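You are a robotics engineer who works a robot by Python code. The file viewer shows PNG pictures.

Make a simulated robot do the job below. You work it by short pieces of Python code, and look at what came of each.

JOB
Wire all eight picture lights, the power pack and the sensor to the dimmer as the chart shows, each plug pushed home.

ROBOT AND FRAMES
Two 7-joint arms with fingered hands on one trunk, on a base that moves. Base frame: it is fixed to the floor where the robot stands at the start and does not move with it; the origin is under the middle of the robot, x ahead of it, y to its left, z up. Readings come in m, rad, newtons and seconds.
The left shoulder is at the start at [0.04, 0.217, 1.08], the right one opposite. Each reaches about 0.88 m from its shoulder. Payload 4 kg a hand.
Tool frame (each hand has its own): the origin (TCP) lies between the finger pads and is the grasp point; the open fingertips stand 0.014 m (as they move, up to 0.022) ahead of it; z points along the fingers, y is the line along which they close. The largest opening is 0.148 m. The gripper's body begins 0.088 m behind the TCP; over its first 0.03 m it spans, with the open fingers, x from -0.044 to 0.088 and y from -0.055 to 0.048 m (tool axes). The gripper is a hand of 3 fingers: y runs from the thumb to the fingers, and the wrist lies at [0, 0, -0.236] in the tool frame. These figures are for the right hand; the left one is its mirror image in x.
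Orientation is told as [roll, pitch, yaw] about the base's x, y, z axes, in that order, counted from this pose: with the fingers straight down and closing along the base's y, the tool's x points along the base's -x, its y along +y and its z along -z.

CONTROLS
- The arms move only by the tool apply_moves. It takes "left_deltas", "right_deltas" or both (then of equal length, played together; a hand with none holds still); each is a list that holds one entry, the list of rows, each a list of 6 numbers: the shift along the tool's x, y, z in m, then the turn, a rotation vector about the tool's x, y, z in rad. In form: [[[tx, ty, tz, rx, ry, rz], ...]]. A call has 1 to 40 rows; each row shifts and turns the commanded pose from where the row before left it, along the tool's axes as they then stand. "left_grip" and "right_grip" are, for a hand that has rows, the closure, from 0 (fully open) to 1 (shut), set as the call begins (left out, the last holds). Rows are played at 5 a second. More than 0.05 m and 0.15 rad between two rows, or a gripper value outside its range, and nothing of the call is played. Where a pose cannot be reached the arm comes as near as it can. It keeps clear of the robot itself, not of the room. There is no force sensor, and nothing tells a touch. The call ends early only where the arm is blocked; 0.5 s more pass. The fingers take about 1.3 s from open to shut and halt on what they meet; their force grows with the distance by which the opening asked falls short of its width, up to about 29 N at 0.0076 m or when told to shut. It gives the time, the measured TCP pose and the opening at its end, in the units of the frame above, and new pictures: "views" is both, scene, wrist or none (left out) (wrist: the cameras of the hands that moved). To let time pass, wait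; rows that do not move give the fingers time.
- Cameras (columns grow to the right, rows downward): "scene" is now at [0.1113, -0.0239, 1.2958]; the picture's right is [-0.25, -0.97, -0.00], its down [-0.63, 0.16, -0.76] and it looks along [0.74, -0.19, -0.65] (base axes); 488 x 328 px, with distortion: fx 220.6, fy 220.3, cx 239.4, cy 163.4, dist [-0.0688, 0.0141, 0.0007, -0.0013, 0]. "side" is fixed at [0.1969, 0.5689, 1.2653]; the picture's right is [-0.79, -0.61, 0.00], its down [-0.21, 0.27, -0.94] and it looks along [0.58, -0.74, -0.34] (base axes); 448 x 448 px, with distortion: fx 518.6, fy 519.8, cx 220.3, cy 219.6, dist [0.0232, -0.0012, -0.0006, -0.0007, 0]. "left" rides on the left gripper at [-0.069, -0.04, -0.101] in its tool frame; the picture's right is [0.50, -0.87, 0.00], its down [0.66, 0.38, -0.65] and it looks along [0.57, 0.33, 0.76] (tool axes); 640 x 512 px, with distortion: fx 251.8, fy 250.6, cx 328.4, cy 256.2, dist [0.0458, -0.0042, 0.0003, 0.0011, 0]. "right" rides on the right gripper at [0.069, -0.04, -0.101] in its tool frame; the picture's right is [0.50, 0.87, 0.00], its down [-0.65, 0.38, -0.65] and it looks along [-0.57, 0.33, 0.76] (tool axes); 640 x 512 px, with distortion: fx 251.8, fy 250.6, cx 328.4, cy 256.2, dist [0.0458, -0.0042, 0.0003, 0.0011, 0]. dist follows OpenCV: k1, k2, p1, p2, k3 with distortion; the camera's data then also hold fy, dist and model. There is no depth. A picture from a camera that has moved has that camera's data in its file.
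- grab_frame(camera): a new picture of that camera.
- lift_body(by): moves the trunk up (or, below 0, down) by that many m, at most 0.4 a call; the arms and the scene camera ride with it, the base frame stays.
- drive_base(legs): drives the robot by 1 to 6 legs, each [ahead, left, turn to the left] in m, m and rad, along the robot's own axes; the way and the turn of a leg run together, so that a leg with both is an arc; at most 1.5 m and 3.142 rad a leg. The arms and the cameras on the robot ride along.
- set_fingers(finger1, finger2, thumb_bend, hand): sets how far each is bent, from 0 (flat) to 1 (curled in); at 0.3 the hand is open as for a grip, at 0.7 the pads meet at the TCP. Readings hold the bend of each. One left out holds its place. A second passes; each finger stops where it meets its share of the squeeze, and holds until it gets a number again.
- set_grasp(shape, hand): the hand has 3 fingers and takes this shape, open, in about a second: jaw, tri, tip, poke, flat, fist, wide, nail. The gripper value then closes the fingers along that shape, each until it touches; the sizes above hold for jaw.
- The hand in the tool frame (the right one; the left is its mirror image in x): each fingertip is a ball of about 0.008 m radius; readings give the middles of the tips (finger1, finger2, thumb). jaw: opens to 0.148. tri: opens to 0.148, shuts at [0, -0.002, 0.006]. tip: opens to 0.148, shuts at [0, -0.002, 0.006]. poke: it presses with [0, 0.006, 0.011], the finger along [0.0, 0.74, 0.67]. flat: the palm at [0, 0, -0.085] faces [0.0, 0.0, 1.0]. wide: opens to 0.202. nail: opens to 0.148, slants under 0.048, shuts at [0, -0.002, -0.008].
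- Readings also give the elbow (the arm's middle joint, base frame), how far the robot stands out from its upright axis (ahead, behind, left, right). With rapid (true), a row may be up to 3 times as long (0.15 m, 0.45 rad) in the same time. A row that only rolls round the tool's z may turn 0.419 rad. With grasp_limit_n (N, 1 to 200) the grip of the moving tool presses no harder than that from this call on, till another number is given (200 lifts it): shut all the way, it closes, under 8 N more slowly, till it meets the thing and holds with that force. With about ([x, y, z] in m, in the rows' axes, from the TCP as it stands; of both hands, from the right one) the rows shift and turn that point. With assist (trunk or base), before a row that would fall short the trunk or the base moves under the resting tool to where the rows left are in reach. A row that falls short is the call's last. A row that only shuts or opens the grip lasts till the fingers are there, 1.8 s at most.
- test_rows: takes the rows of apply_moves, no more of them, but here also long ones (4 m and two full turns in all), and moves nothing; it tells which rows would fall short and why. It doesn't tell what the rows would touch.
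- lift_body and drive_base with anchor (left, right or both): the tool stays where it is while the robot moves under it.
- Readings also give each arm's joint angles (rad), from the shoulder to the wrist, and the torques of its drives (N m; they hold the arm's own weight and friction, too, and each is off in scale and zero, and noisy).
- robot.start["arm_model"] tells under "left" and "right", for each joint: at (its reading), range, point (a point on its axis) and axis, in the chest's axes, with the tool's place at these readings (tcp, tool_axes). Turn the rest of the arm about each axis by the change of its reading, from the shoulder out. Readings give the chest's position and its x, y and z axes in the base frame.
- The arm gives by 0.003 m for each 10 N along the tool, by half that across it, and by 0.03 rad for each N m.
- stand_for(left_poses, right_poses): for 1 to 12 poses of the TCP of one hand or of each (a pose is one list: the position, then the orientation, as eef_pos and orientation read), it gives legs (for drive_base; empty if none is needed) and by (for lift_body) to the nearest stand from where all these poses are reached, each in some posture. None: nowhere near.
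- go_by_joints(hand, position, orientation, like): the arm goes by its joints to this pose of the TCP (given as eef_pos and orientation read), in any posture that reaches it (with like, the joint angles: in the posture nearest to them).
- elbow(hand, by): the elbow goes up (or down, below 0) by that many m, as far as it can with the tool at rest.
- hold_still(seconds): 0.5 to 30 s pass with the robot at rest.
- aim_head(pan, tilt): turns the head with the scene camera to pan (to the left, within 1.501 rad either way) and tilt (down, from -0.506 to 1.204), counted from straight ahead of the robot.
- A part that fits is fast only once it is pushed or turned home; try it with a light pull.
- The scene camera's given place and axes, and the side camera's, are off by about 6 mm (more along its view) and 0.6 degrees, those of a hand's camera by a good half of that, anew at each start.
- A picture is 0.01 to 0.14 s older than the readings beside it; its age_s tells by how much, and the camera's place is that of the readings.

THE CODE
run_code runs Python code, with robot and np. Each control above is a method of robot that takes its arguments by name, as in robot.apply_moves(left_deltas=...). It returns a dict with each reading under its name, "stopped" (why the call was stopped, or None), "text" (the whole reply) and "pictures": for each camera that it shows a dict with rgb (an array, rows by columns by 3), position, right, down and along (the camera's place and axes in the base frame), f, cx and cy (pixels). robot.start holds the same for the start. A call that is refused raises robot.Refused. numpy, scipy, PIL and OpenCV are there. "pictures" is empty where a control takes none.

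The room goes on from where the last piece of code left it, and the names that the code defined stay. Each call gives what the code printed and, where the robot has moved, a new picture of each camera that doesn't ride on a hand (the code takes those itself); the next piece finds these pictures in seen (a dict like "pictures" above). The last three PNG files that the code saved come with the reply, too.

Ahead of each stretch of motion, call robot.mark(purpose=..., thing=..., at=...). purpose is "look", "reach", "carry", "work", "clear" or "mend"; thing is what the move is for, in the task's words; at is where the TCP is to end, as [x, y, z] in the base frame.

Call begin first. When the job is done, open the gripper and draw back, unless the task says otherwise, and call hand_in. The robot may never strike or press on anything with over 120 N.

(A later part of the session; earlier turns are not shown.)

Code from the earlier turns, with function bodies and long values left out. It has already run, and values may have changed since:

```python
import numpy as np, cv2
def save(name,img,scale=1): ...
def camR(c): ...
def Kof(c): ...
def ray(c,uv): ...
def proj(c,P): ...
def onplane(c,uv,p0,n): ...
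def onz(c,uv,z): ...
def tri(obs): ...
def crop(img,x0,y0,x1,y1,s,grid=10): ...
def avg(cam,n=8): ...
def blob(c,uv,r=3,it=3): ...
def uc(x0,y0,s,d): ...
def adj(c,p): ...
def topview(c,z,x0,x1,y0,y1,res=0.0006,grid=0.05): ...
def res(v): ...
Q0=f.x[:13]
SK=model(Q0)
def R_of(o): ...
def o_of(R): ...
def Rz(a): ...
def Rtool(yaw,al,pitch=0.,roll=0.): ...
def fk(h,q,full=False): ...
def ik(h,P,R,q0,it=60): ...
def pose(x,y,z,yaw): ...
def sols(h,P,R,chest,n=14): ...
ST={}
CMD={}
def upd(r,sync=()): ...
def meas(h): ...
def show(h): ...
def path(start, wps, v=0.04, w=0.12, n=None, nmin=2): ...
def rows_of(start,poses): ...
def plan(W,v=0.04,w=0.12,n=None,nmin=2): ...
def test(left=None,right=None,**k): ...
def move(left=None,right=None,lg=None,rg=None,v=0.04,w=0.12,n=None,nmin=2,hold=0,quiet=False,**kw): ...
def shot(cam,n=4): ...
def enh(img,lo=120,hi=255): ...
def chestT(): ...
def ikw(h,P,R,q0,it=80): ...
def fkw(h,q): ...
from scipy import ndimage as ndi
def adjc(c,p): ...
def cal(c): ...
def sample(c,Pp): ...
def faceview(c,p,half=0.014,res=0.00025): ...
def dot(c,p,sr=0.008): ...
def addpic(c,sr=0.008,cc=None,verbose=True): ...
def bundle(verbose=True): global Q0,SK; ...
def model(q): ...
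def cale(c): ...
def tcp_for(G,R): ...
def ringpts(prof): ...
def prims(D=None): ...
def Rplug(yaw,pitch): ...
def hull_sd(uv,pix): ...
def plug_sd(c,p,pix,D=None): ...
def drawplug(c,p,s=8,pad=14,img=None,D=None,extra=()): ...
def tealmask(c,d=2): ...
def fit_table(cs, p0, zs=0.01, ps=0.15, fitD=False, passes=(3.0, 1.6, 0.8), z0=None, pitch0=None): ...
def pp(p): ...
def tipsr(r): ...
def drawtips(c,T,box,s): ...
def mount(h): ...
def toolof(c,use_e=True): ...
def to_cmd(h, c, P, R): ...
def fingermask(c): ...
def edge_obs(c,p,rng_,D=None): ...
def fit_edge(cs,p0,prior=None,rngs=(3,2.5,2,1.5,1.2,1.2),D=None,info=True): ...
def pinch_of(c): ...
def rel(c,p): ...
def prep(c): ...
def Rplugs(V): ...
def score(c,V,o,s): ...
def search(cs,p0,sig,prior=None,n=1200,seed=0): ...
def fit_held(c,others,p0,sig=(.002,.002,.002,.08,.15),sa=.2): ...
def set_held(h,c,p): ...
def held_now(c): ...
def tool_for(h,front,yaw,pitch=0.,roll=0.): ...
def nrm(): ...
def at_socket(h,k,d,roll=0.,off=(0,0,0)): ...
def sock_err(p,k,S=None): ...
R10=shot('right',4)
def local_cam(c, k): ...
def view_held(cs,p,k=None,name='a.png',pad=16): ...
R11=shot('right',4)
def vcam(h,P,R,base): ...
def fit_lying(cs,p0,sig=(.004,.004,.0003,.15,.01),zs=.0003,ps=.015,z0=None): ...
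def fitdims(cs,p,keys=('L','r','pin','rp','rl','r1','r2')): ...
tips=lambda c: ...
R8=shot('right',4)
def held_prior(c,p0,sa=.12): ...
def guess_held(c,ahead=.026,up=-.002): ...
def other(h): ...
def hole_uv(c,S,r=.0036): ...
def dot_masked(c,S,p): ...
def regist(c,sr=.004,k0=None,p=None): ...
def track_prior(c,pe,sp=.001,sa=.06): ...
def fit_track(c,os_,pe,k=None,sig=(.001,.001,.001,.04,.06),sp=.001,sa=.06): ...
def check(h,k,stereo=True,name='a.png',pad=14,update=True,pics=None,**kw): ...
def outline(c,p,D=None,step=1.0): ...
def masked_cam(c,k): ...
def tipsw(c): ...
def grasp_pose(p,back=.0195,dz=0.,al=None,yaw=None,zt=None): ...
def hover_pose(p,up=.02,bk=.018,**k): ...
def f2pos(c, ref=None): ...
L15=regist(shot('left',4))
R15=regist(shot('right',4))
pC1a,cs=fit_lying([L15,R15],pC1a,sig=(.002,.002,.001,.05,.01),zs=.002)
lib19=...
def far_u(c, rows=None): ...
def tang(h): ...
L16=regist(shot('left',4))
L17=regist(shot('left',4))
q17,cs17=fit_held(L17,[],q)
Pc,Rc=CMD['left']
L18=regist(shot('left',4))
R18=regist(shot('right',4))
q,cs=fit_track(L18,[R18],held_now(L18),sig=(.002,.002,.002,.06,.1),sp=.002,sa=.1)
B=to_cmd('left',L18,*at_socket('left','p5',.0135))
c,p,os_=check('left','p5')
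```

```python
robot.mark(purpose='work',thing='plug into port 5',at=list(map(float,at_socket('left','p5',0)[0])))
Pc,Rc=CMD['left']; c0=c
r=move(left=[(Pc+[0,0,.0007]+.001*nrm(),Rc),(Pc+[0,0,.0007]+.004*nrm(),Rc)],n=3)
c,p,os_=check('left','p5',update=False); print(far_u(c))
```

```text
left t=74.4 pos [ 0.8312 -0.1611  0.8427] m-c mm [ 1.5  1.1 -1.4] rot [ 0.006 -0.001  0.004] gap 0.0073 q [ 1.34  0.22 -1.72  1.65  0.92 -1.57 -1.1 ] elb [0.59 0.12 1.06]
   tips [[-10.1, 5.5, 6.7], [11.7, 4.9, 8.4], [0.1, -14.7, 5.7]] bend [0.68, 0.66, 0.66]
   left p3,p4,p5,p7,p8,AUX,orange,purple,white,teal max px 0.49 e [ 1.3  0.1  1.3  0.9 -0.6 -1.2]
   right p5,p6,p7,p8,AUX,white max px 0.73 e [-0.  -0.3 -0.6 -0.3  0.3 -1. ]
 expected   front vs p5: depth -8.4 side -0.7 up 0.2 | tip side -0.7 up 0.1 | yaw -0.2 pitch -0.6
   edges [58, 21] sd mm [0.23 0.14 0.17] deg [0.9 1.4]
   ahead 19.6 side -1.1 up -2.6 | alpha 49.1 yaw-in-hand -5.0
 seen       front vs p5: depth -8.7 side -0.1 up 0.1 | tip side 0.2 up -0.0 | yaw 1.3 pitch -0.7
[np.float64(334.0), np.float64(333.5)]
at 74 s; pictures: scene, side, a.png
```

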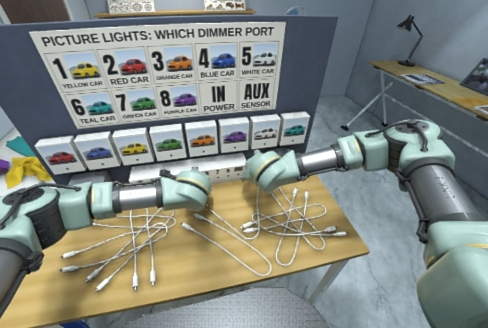

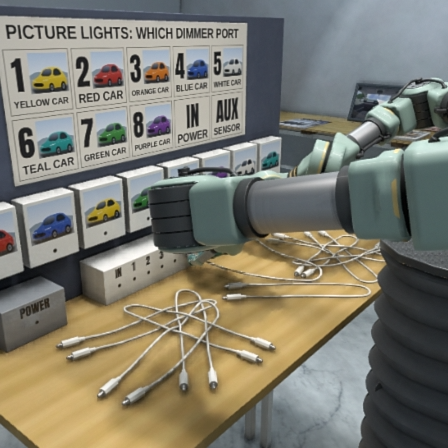

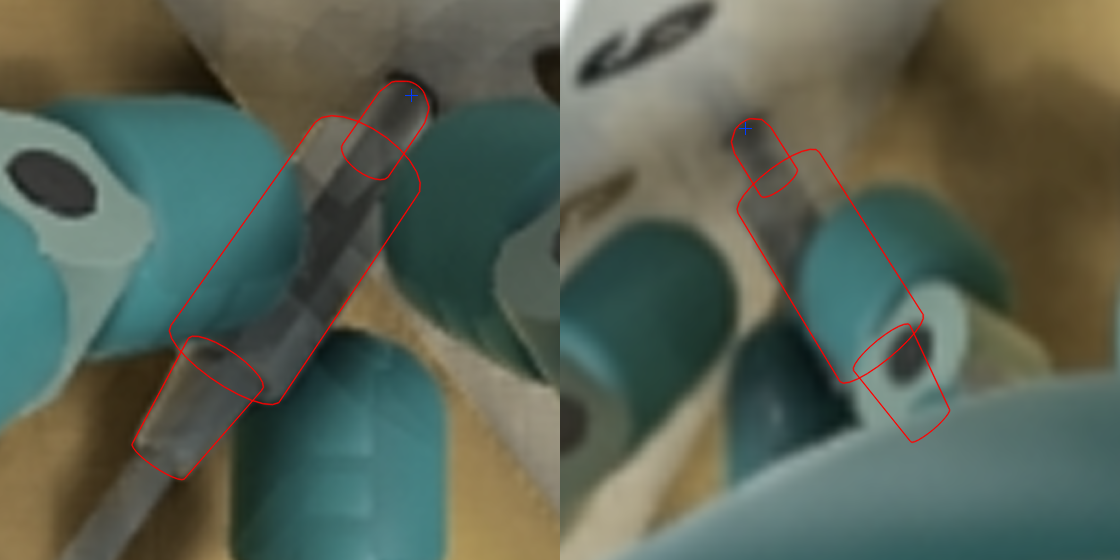

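```python
def push(h,d,dz=0,dy=0,n=2):
    Pc,Rc=CMD[h]; return move(**{h:[(Pc+d*nrm()+[0,dy,dz],Rc)]},n=n)
c1=c; o1=os_[0]
push('left',.0025)
c,p,os_=check('left','p5',update=False); print(far_u(c))
save('b.png',np.hstack([crop(x['rgb'],295,175,375,265,6,0) for x in(c0,c1,c)]))
```

```text
left t=75.1 pos [ 0.8323 -0.1611  0.844 ] m-c mm [ 0.1  1.2 -0.1] rot [ 0.006 -0.001  0.004] gap 0.0077 q [ 1.34  0.22 -1.72  1.64  0.92 -1.56 -1.11] elb [0.59 0.12 1.06]
   tips [[-10.1, 5.5, 6.7], [11.7, 4.9, 8.4], [0.1, -14.7, 5.7]] bend [0.67, 0.66, 0.66]
   left p3,p4,p7,p8,AUX,orange,purple,white,teal max px 1.80 e [ 0.6 -0.5  1.2  1.6  0.6 -1.3]
   right p1,p6,p7,p8,AUX,white max px 0.09 e [ 0.  -0.2 -0.6 -0.  -0.  -0.3]
 expected   front vs p5: depth -6.7 side -0.9 up 1.0 | tip side -0.9 up 0.9 | yaw -0.1 pitch -0.6
   edges [56, 20] sd mm [0.26 0.15 0.19] deg [1.1 1.5]
   ahead 19.2 side -1.3 up -2.9 | alpha 50.1 yaw-in-hand -4.8
 seen       front vs p5: depth -7.5 side -0.1 up 0.3 | tip side 0.0 up -0.0 | yaw 1.1 pitch -1.7
[np.float64(333.2), np.float64(333.0)]
at 75 s; pictures: scene, side, a.png, b.png
```

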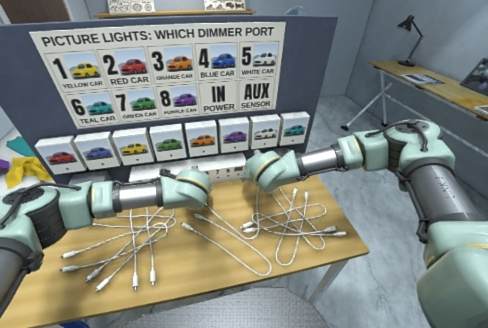

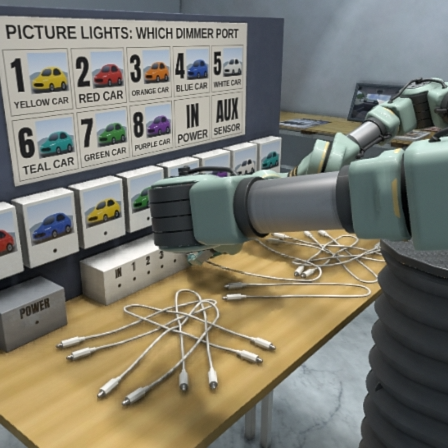

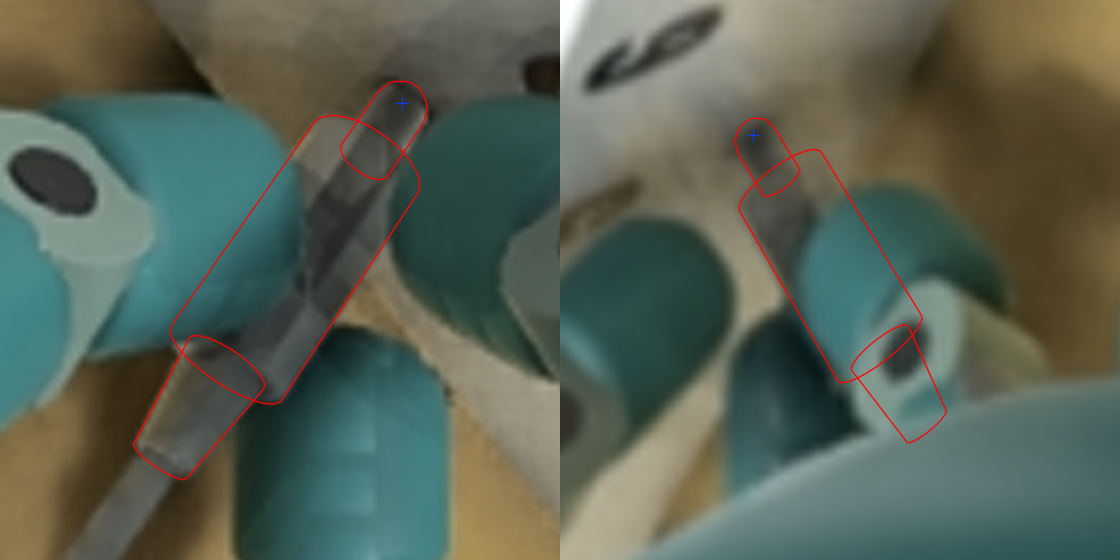

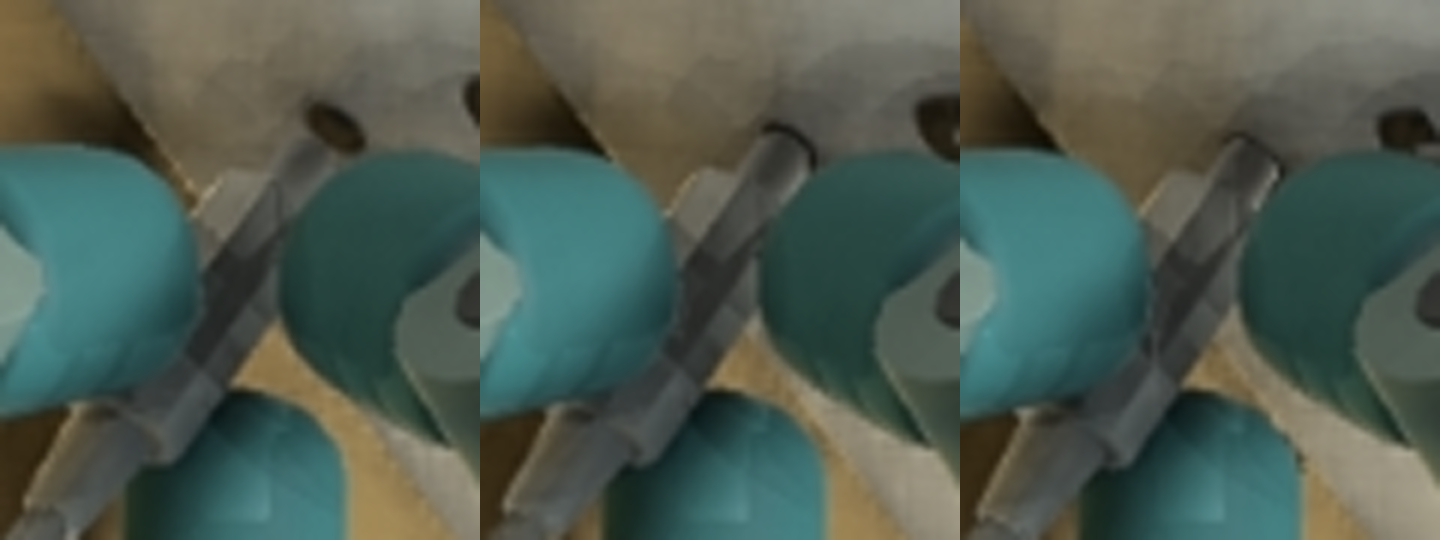

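```python
c2=c
push('left',.0025,dz=-.001,dy=.0005)
c,p,os_=check('left','p5',update=False); print(far_u(c))
save('b.png',np.hstack([crop(x['rgb'],295,175,375,265,6,0) for x in(c1,c2,c)]))
```

```text
left t=75.9 pos [ 0.8326 -0.1628  0.8418] m-c mm [-2.1 -0.9 -1.3] rot [0.002 0.004 0.003] gap 0.0079 q [ 1.34  0.22 -1.72  1.63  0.92 -1.55 -1.12] elb [0.59 0.12 1.06]
   tips [[-10.7, 6.8, 6.4], [12.4, 5.8, 7.8], [0.1, -14.7, 5.7]] bend [0.67, 0.66, 0.66]
   left p3,p4,p7,p8,AUX,orange,purple,white,teal max px 2.26 e [ 0.5 -0.3  1.   0.3  1.3 -2.2]
   right p1,p6,p7,p8,AUX,white max px 0.06 e [-0.  -0.2 -0.6  0.3  0.2 -0.3]
 expected   front vs p5: depth -5.2 side -1.4 up 0.6 | tip side -1.4 up 0.5 | yaw -0.2 pitch -0.7
   edges [58, 20] sd mm [0.25 0.15 0.18] deg [1.  1.5]
   ahead 19.7 side -1.4 up -2.4 | alpha 49.6 yaw-in-hand -5.0
 seen       front vs p5: depth -6.5 side -0.4 up -0.0 | tip side -0.2 up -0.2 | yaw 1.3 pitch -1.3
[np.float64(332.7), np.float64(332.5)]
at 76 s; pictures: scene, side, a.png, b.png
```

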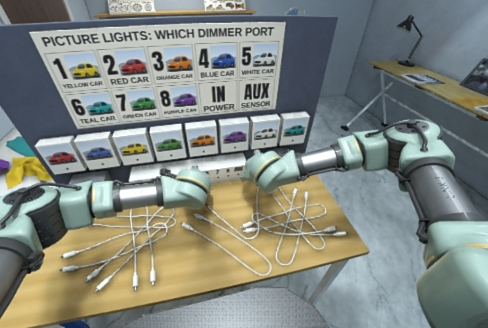

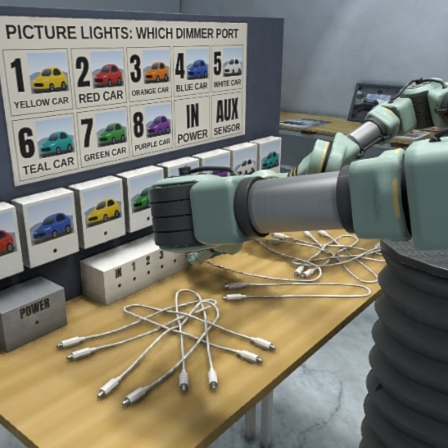

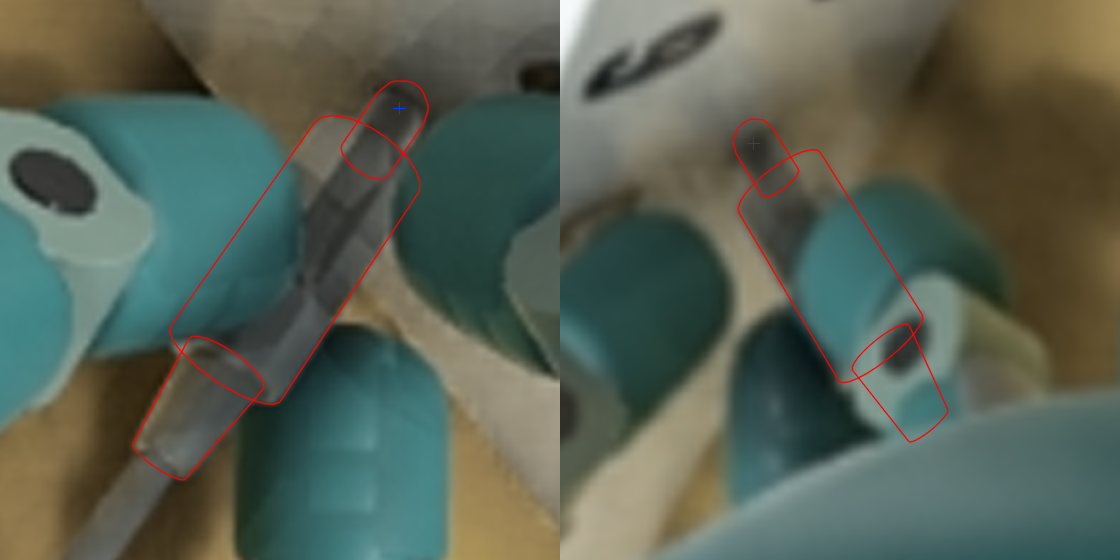

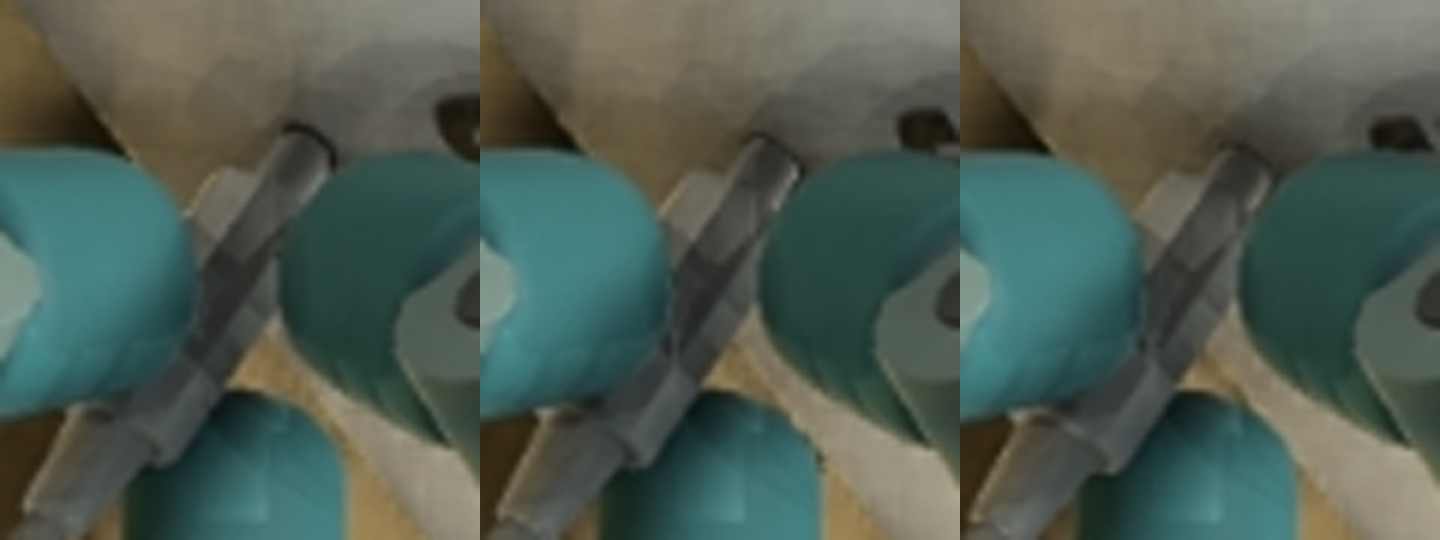

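```python
c3=c; tq=np.array(ST['left_joint torques']); print(tq)
push('left',.0025,dz=-.0005,dy=.0006); print(ST['left_joint torques'])
c,p,os_=check('left','p5',update=False,sp=.002); print(far_u(c))
save('b.png',np.hstack([crop(x['rgb'],295,175,375,265,6,0) for x in(c2,c3,c)]))
```

```text
[18.8   1.31  5.49 -1.13 -1.47 -0.35 -0.17]
left t=76.5 pos [ 0.8351 -0.1617  0.8414] m-c mm [-2.1 -0.4 -1.2] rot [0.002 0.004 0.001] gap 0.0086 q [ 1.34  0.22 -1.72  1.63  0.91 -1.54 -1.13] elb [0.6  0.12 1.06]
   tips [[-10.7, 6.8, 6.4], [12.4, 5.8, 7.8], [0.1, -14.7, 5.7]] bend [0.67, 0.66, 0.66]
[18.94, 1.32, 6.15, -1.36, -1.63, -0.47, -0.17]
   left p3,p4,p7,p8,AUX,orange,purple,white max px 0.18 e [ 0.3  0.9  1.2 -1.   1.1  0.5]
   right p1,p2,p6,p7,p8,AUX,white max px 0.10 e [ 0.  -0.2 -0.6  0.3  0.1 -0.1]
 expected   front vs p5: depth -3.7 side -1.0 up -0.6 | tip side -1.0 up -0.8 | yaw -0.3 pitch -0.7
   edges [60, 21] sd mm [0.28 0.17 0.22] deg [1.3 1.9]
   ahead 19.0 side -1.5 up -2.5 | alpha 47.5 yaw-in-hand -4.0
 seen       front vs p5: depth -5.6 side -0.2 up -0.6 | tip side -0.2 up -0.5 | yaw 0.2 pitch 0.8
[np.float64(331.8), np.float64(331.9)]
at 76 s; pictures: scene, side, a.png, b.png
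```

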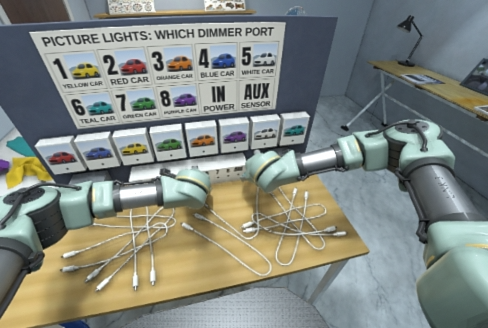

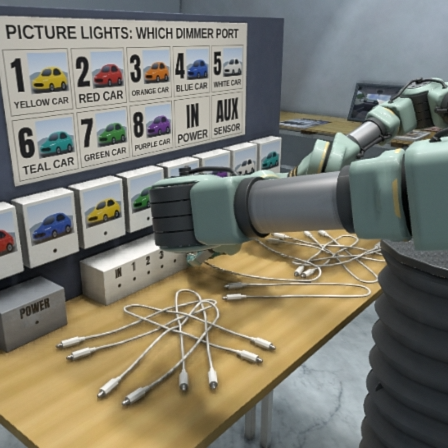

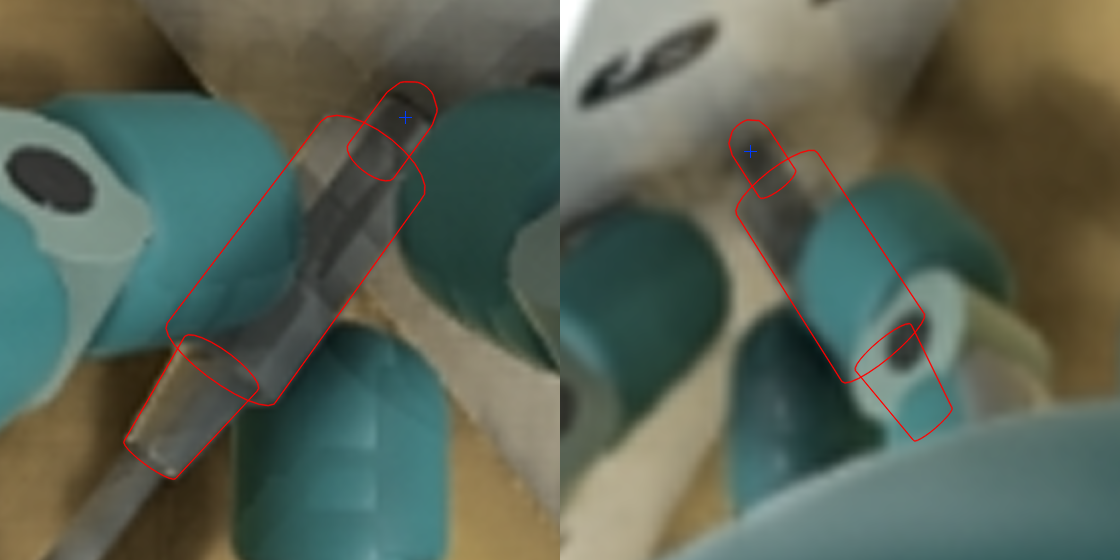

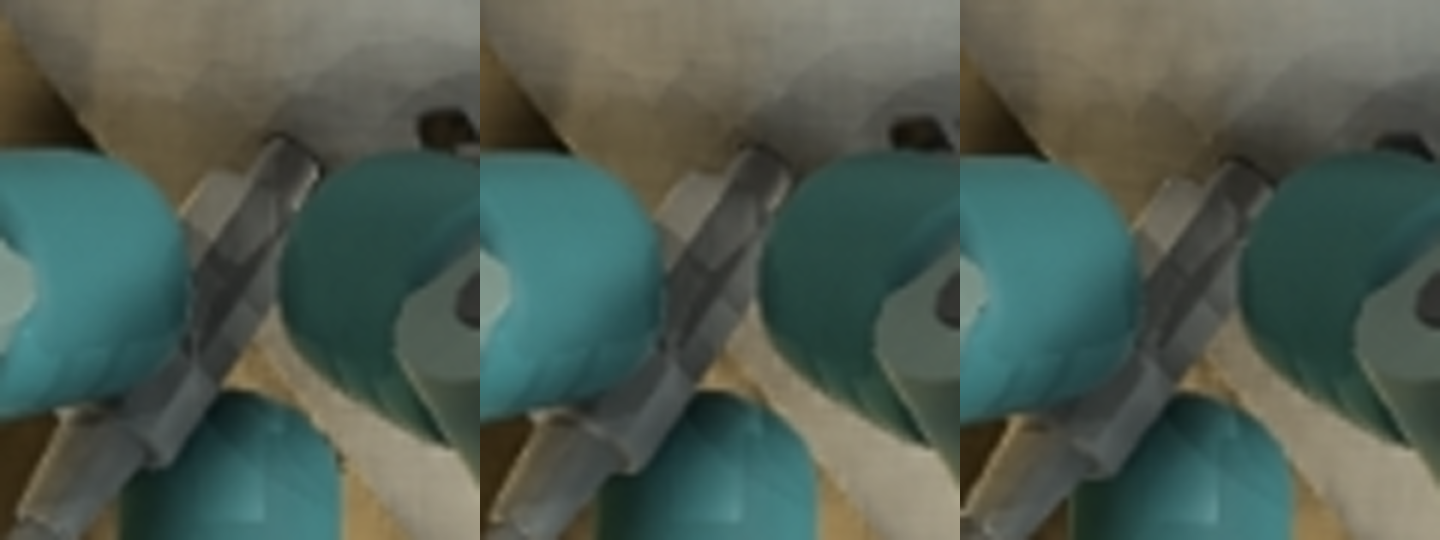

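```python
c4=c
r=upd(robot.set_fingers(finger1=.74,finger2=.74,hand='left')); show('left')
c5,p,os_=check('left','p5',update=False,sp=.002); print(far_u(c5))
push('left',.003,dz=-.001,dy=.0003); print(ST['left_joint torques'])
c,p,os_=check('left','p5',update=False,sp=.002); print(far_u(c))
save('b.png',np.hstack([crop(x['rgb'],295,175,375,265,6,0) for x in(c4,c5,c)]))
```

```text
left t=77.3 pos [ 0.8355 -0.1613  0.841 ] m-c mm [-1.7  0.  -1.6] rot [0.002 0.006 0.001] gap 0.0061 q [ 1.34  0.22 -1.72  1.62  0.91 -1.54 -1.13] elb [0.59 0.12 1.06]
   tips [[-9.3, 2.3, 5.7], [12.2, 3.9, 6.8], [0.1, -14.7, 5.7]] bend [0.69, 0.67, 0.66]
   left p3,p4,p7,p8,AUX,orange,purple,white max px 0.12 e [ 0.3  0.8  1.2 -1.4  1.1  0.6]
   right p1,p2,p6,p7,p8,AUX,white max px 0.13 e [-0.  -0.1 -0.6  0.2  0.1 -0.2]
 expected   front vs p5: depth -3.3 side -0.6 up -1.1 | tip side -0.6 up -1.2 | yaw -0.3 pitch -0.7
   edges [53, 16] sd mm [0.37 0.21 0.28] deg [1.6 2.4]
   ahead 17.9 side -1.9 up -3.7 | alpha 48.9 yaw-in-hand -4.5
 seen       front vs p5: depth -4.8 side 0.0 up 0.2 | tip side 0.1 up 0.1 | yaw 0.6 pitch -0.6
[np.float64(334.8), np.float64(334.2)]
left t=78.0 pos [ 0.8371 -0.1601  0.8409] m-c mm [-3.1  1.  -0.7] rot [ 0.005  0.007 -0.003] gap 0.0068 q [ 1.34  0.22 -1.72  1.62  0.91 -1.52 -1.14] elb [0.59 0.12 1.06]
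   tips [[-10.3, 3.4, 5.7], [10.8, 4.9, 6.5], [0.1, -14.7, 5.7]] bend [0.68, 0.67, 0.66]
[20.17, 1.56, 6.14, -2.37, -1.88, -0.64, -0.2]
   left p3,p4,p7,p8,AUX,orange,purple,white max px 0.13 e [ 0.1  0.7 -0.8 -0.   2.1  0.3]
   right p1,p2,p6,p7,p8,AUX,white max px 0.06 e [ 0.6  0.3 -0.6 -0.5  1.7 -1.3]
 expected   front vs p5: depth -2.2 side -0.4 up -1.7 | tip side -0.5 up -1.8 | yaw -0.4 pitch -0.8
   edges [55, 19] sd mm [0.38 0.2  0.28] deg [1.5 2.3]
   ahead 17.7 side -1.0 up -3.4 | alpha 47.6 yaw-in-hand -3.1
 seen       front vs p5: depth -4.7 side 0.1 up -0.3 | tip side -0.1 up -0.2 | yaw -0.8 pitch 0.5
[np.float64(333.5), np.float64(333.2)]
at 78 s; pictures: scene, side, a.png, b.png
```

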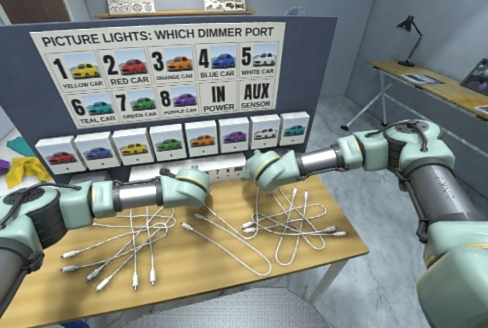

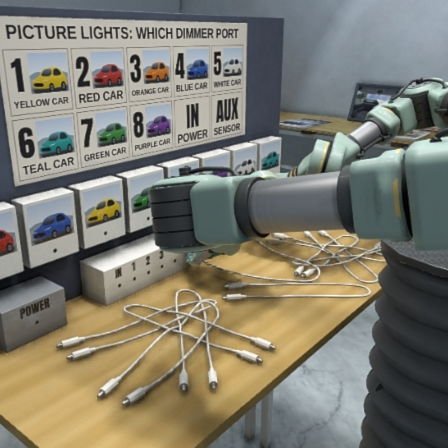

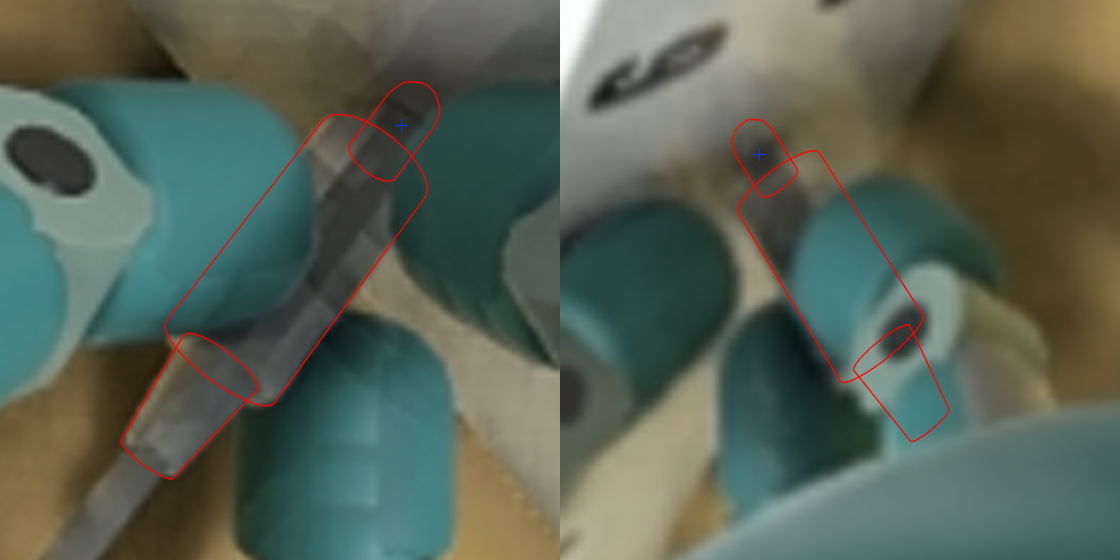

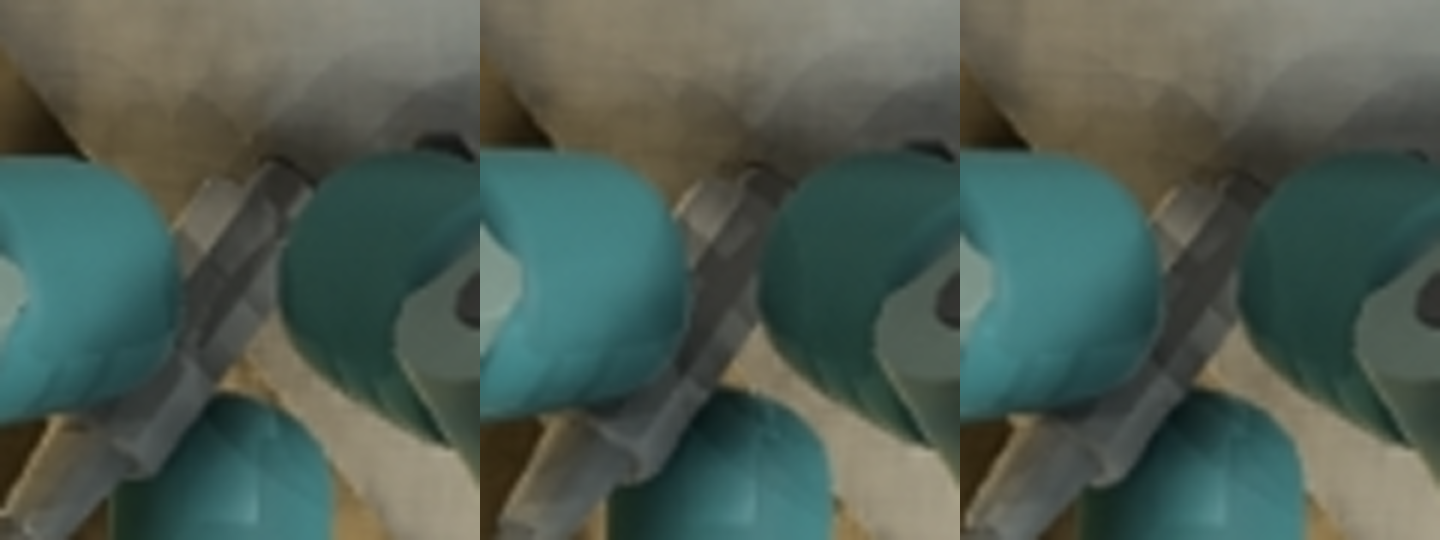

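```python
def jacF(h,pt=None):
    c_,A=chestT(); p,r,pts,axs=fk(h,ST[h+'_joint angles'],True); pts=pts@A.T+c_; axs=axs@A.T
    P=c_+A@p if pt is None else pt
    return np.cross(axs,P-pts)
J=jacF('left',p[:3]); print(J)
for i in range(3):
    upd(robot.hold_still(seconds=.5)); print(ST['left_joint torques'])
c,p,os_=check('left','p5',update=False,sp=.002); print(far_u(c))
```

```text
[[ 0.3167  0.0003  0.6102]
 [ 0.2289  0.667  -0.0548]
 [ 0.1211 -0.1627  0.3545]
 [-0.3044 -0.3057  0.0373]
 [-0.1637  0.0129 -0.1866]
 [-0.0814 -0.1962 -0.0705]
 [ 0.0002  0.0014  0.0001]]
[19.72, 1.15, 6.35, -2.37, -1.94, -0.74, -0.11]
[19.53, 2.11, 6.03, -1.88, -1.91, -0.77, -0.05]
[19.61, 1.86, 5.96, -2.6, -1.98, -0.75, -0.18]
   left p3,p4,p7,p8,AUX,orange,purple,white max px 0.14 e [ 0.2  0.6 -0.7 -0.   2.2  0.3]
   right p1,p2,p6,p7,p8,AUX,white max px 0.05 e [ 0.6  0.3 -0.6 -0.5  1.7 -1.2]
 expected   front vs p5: depth -1.9 side -0.6 up -1.8 | tip side -0.7 up -1.9 | yaw -0.4 pitch -0.9
   edges [56, 16] sd mm [0.38 0.21 0.29] deg [1.5 2.3]
   ahead 17.5 side -1.2 up -3.4 | alpha 47.4 yaw-in-hand -3.2
 seen       front vs p5: depth -4.5 side 0.1 up -0.3 | tip side -0.1 up -0.2 | yaw -0.7 pitch 0.7
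[np.float64(333.3), np.float64(333.1)]
at 80 s; pictures: scene, side, a.png
```

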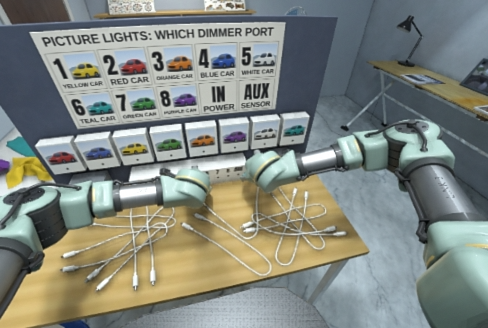

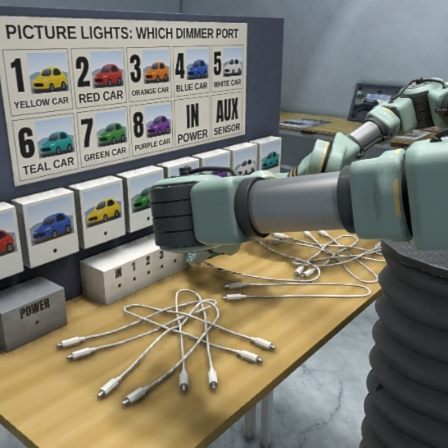

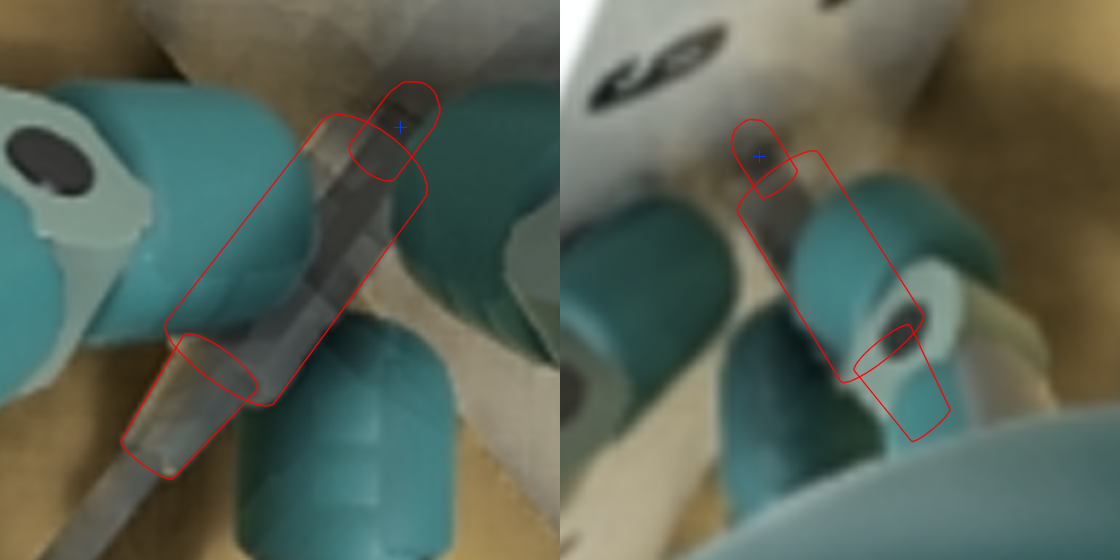

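```python
c5=c
r=upd(robot.set_fingers(thumb_bend=.70,hand='left')); show('left')
push('left',.004,dz=-.0005,dy=.0003,n=3); print(ST['left_joint torques'])
c,p,os_=check('left','p5',update=False,sp=.003,sig=(.002,.001,.001,.04,.06)); print(far_u(c))
```

```text
left t=80.4 pos [ 0.8375 -0.1602  0.841 ] m-c mm [-2.7  0.9 -0.6] rot [ 0.005  0.007 -0.003] gap 0.0017 q [ 1.34  0.22 -1.72  1.62  0.91 -1.52 -1.14] elb [0.59 0.12 1.06]
   tips [[-10.3, 3.4, 5.7], [10.8, 4.9, 6.5], [0.2, -7.4, 6.0]] bend [0.68, 0.67, 0.7]
left t=81.5 pos [ 0.8387 -0.1614  0.8409] m-c mm [-5.5 -0.5 -0.2] rot [ 0.005  0.007 -0.003] gap 0.0015 q [ 1.34  0.21 -1.72  1.6   0.91 -1.51 -1.15] elb [0.59 0.12 1.06]
   tips [[-10.1, 5.0, 6.5], [10.8, 4.9, 6.5], [0.2, -7.4, 6.0]] bend [0.68, 0.67, 0.7]
[20.01, 1.5, 5.85, -2.64, -2.14, -0.64, -0.23]
   left p3,p4,p7,p8,orange,purple,white max px 0.17 e [ 0.5  0.7  0.6  0.4  0.  -0.4]
   right p1,p6,p7,p8,AUX,white max px 0.07 e [ 0.7  0.3 -0.6 -0.6  1.6 -1.2]
 expected   front vs p5: depth 0.4 side -0.8 up -2.3 | tip side -0.9 up -2.5 | yaw -0.3 pitch -0.9
   edges [36, 2] sd mm [0.62 1.48 2.52] deg [1.8 2.9]
   ahead 19.4 side -0.2 up -3.7 | alpha 47.7 yaw-in-hand -1.4
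 seen       front vs p5: depth -0.6 side -1.8 up -2.1 | tip side -2.2 up -2.1 | yaw -2.5 pitch 0.4
[np.float64(333.0), np.float64(332.9)]
at 82 s; pictures: scene, side, a.png
```

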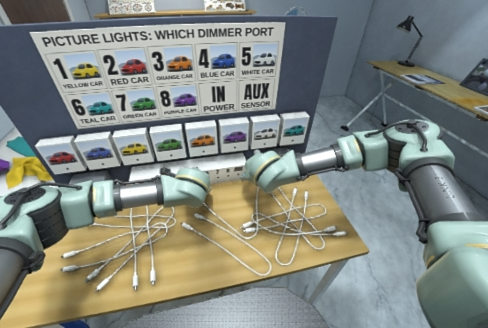

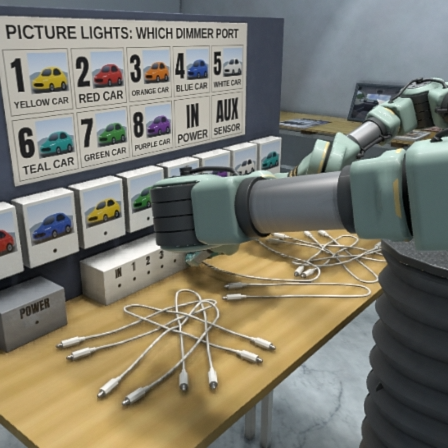

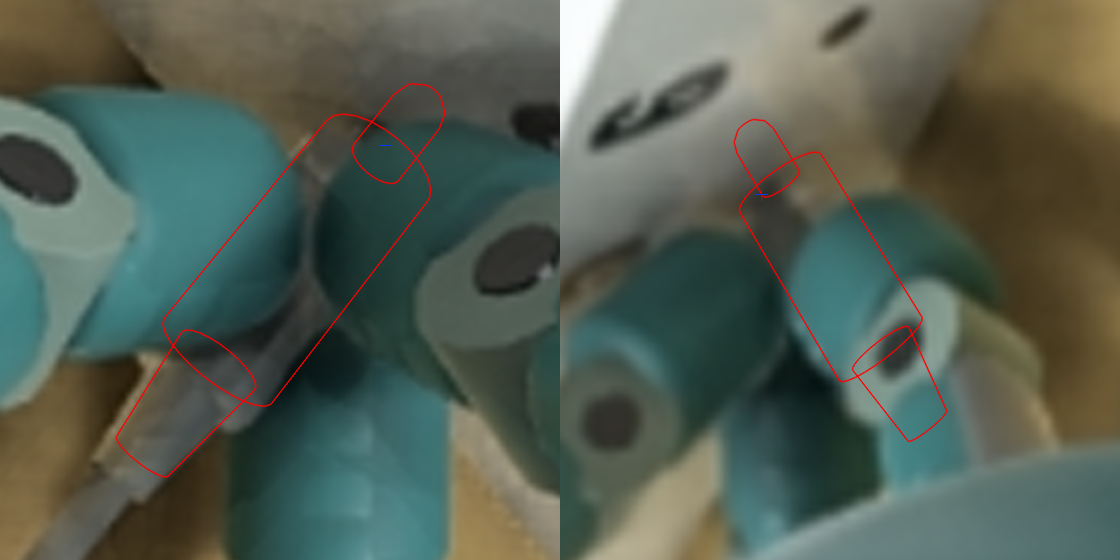

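```python
lib20=r'''
def fit_in(pics,k,d0=-.004,name='a.png',pad=14,ds=.004,sa=.05):
    cs=[masked_cam(x,k) for x in pics]; B=Rz(Q0[3])
    def pr(v):
        X=Rplug(v[3],v[4])[:,0]; f=B.T@(v[:3]-SK[k]); x=B.T@X; at=f-x*f[0]/x[0]
        return np.array([at[1]/.0005,at[2]/.0005,(v[3]-Q0[3])/sa,v[4]/sa,(f[0]-d0)/ds])
    q=search(cs,np.r_[SK[k]+d0*nrm(),Q0[3],0],(.003,.0007,.0007,.04,.04),pr,n=900); q=fit_edge(cs,q,pr,rngs=(1.5,1.2,1.2)); sock_err(q,k)
    if name: save(name,np.hstack([drawplug(x,q,pad=pad,extra=[SK[k]]) for x in cs]))
    return q
'''
open('lib.py','a').write(lib20); exec(lib20)
q=fit_in([c]+os_,'p5'); print(rel(c,q))
```

```text
edges [26, 3] sd mm [0.92 0.32 0.46] deg [1.6 2.3]
   front vs p5: depth -4.2 side -0.2 up 0.1 | tip side -0.4 up 0.2 | yaw -1.2 pitch 1.0
ahead 15.7 side -1.3 up -1.6 | alpha 47.1 yaw-in-hand -2.7
at 82 s; pictures: a.png
```

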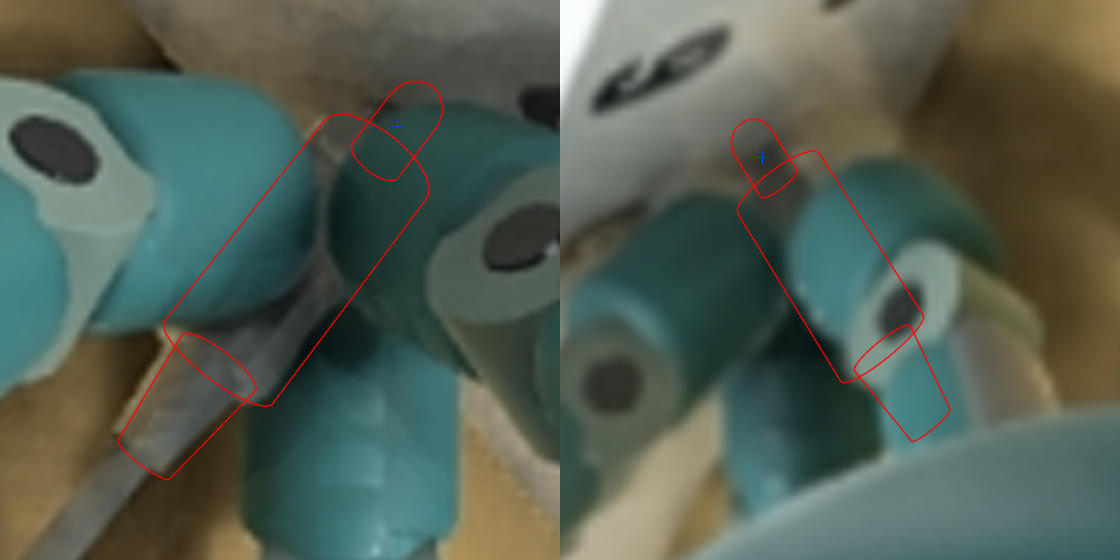

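```python
push('left',-.0075,dz=.001,n=3); print(ST['left_joint torques'])
c=regist(shot('left',4)); o=regist(shot('right',4)); print(far_u(c))
q=fit_in([c,o],'p5',-.006); print(rel(c,q))
```

```text
left t=82.6 pos [ 0.8371 -0.1613  0.8415] m-c mm [ 0.4 -0.6 -0.6] rot [0.007 0.    0.003] gap 0.0005 q [ 1.34  0.22 -1.72  1.62  0.91 -1.54 -1.13] elb [0.59 0.12 1.06]
   tips [[-10.1, 4.1, 5.6], [11.5, 4.2, 7.1], [0.2, -7.4, 6.0]] bend [0.69, 0.68, 0.7]
[17.56, 1.37, 5.39, 0.65, -0.75, -0.4, -0.13]
   left p3,p4,p5,p7,p8,orange,purple,white max px 3.08 e [-0.4 -0.5  1.4 -0.9  1.3 -0.6]
   right p1,p6,p7,p8,AUX,white max px 0.13 e [-0.7 -0.8 -0.3  1.2 -0.9  0.1]
[np.float64(335.0), np.float64(334.4)]
   edges [43, 7] sd mm [0.32 0.33 0.45] deg [1.5 2.2]
   front vs p5: depth -4.3 side -0.1 up -0.0 | tip side -0.4 up 0.2 | yaw -2.1 pitch 1.5
ahead 16.8 side -1.2 up -3.5 | alpha 46.9 yaw-in-hand -1.7
at 83 s; pictures: scene, side, a.png
```

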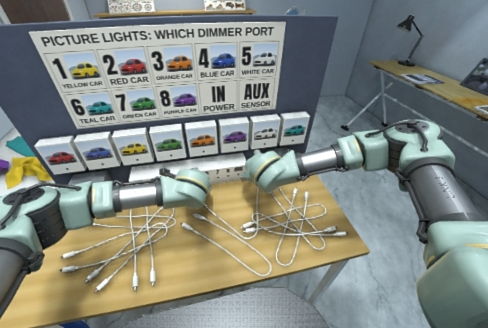

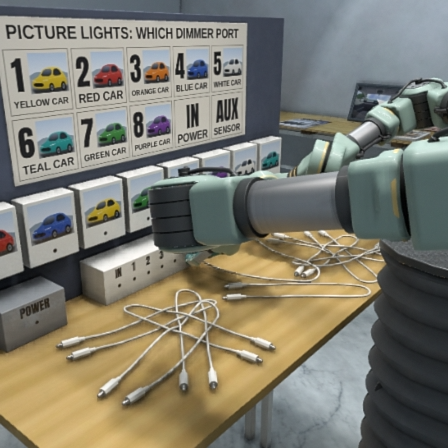

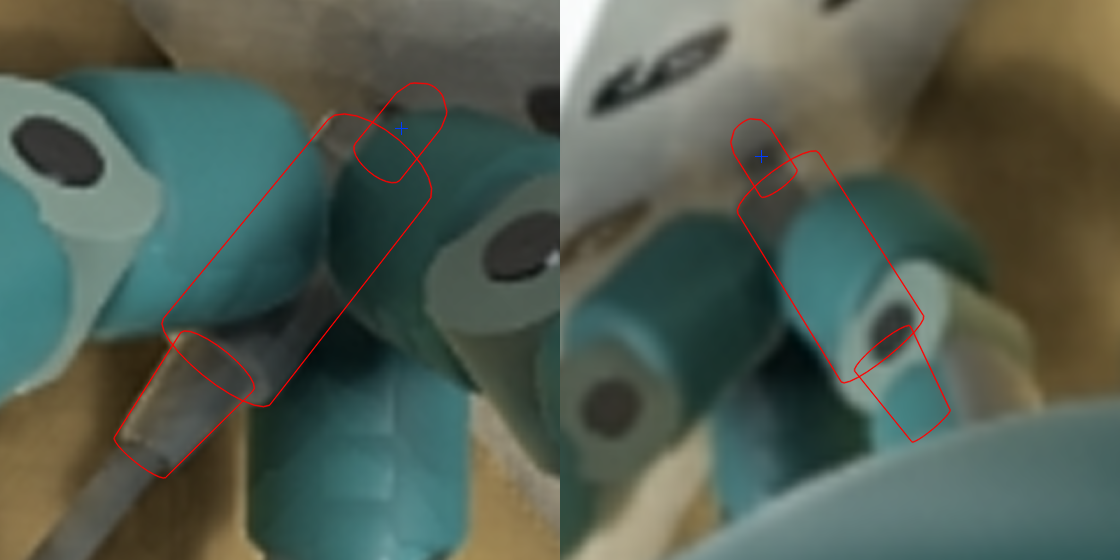

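```python
Pc,Rc=CMD['left']
r=move(left=[(Pc-.0148*nrm()+[0,0,-.003],Rc)],n=4,lg=.90)
c=regist(shot('left',4)); o=regist(shot('right',4))
q=fit_in([c,o],'p5',-.0043,name='b.png'); print(rel(c,q))
r=upd(robot.set_fingers(finger1=.73,finger2=.73,hand='left')); show('left')
c=regist(shot('left',4)); o=regist(shot('right',4)); print(far_u(c))
q=fit_in([c,o],'p5',-.0043); print(rel(c,q))
```

```text
left t=83.9 pos [ 0.8227 -0.1591  0.8381] m-c mm [ 0.8  1.2 -1. ] rot [0.007 0.    0.003] gap 0.0153 q [ 1.32  0.23 -1.72  1.68  0.91 -1.59 -1.08] elb [0.59 0.13 1.05]
   tips [[-14.9, 6.6, 6.7], [13.9, 8.0, 6.0], [-0.1, -15.6, 6.1]] bend [0.66, 0.65, 0.66]
   left p3,p4,p8,purple,white,teal max px 0.13 e [-0.3  1.2  0.  -1.3  0.9 -0.4]
   right p6,p7,p8,AUX,white max px 0.07 e [-0.7 -0.7 -0.3  1.7 -0.7  0.3]
   edges [92, 57] sd mm [0.21 0.15 0.2 ] deg [0.5 0.8]
   front vs p5: depth -4.0 side 0.3 up -0.3 | tip side -0.2 up 0.3 | yaw -2.7 pitch 3.6
ahead 34.1 side 0.2 up 0.4 | alpha 44.9 yaw-in-hand -1.0
left t=85.0 pos [ 0.822  -0.1593  0.8379] m-c mm [ 0.1  1.  -1.2] rot [0.006 0.003 0.003] gap 0.0041 q [ 1.32  0.23 -1.72  1.68  0.91 -1.59 -1.08] elb [0.59 0.13 1.05]
   tips [[-8.0, 2.0, 4.5], [8.7, 2.8, 4.8], [-0.1, -15.6, 6.1]] bend [0.71, 0.7, 0.66]
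   left p3,p4,p8,purple,white,teal max px 0.13 e [ 0.5  0.1  0.9 -1.4 -0.6  0.1]
   right p6,p7,p8,AUX,white max px 0.06 e [-0.7 -0.6 -0.3  1.7 -0.6  0.3]
[np.float64(333.9), np.float64(333.5)]
   edges [42, 40] sd mm [0.26 0.16 0.21] deg [0.8 1.1]
   front vs p5: depth -4.1 side 0.2 up 0.1 | tip side -0.5 up 0.3 | yaw -4.2 pitch 0.9
ahead 33.6 side -1.7 up -2.4 | alpha 47.5 yaw-in-hand 0.4
at 85 s; pictures: scene, side, b.png, a.png
```

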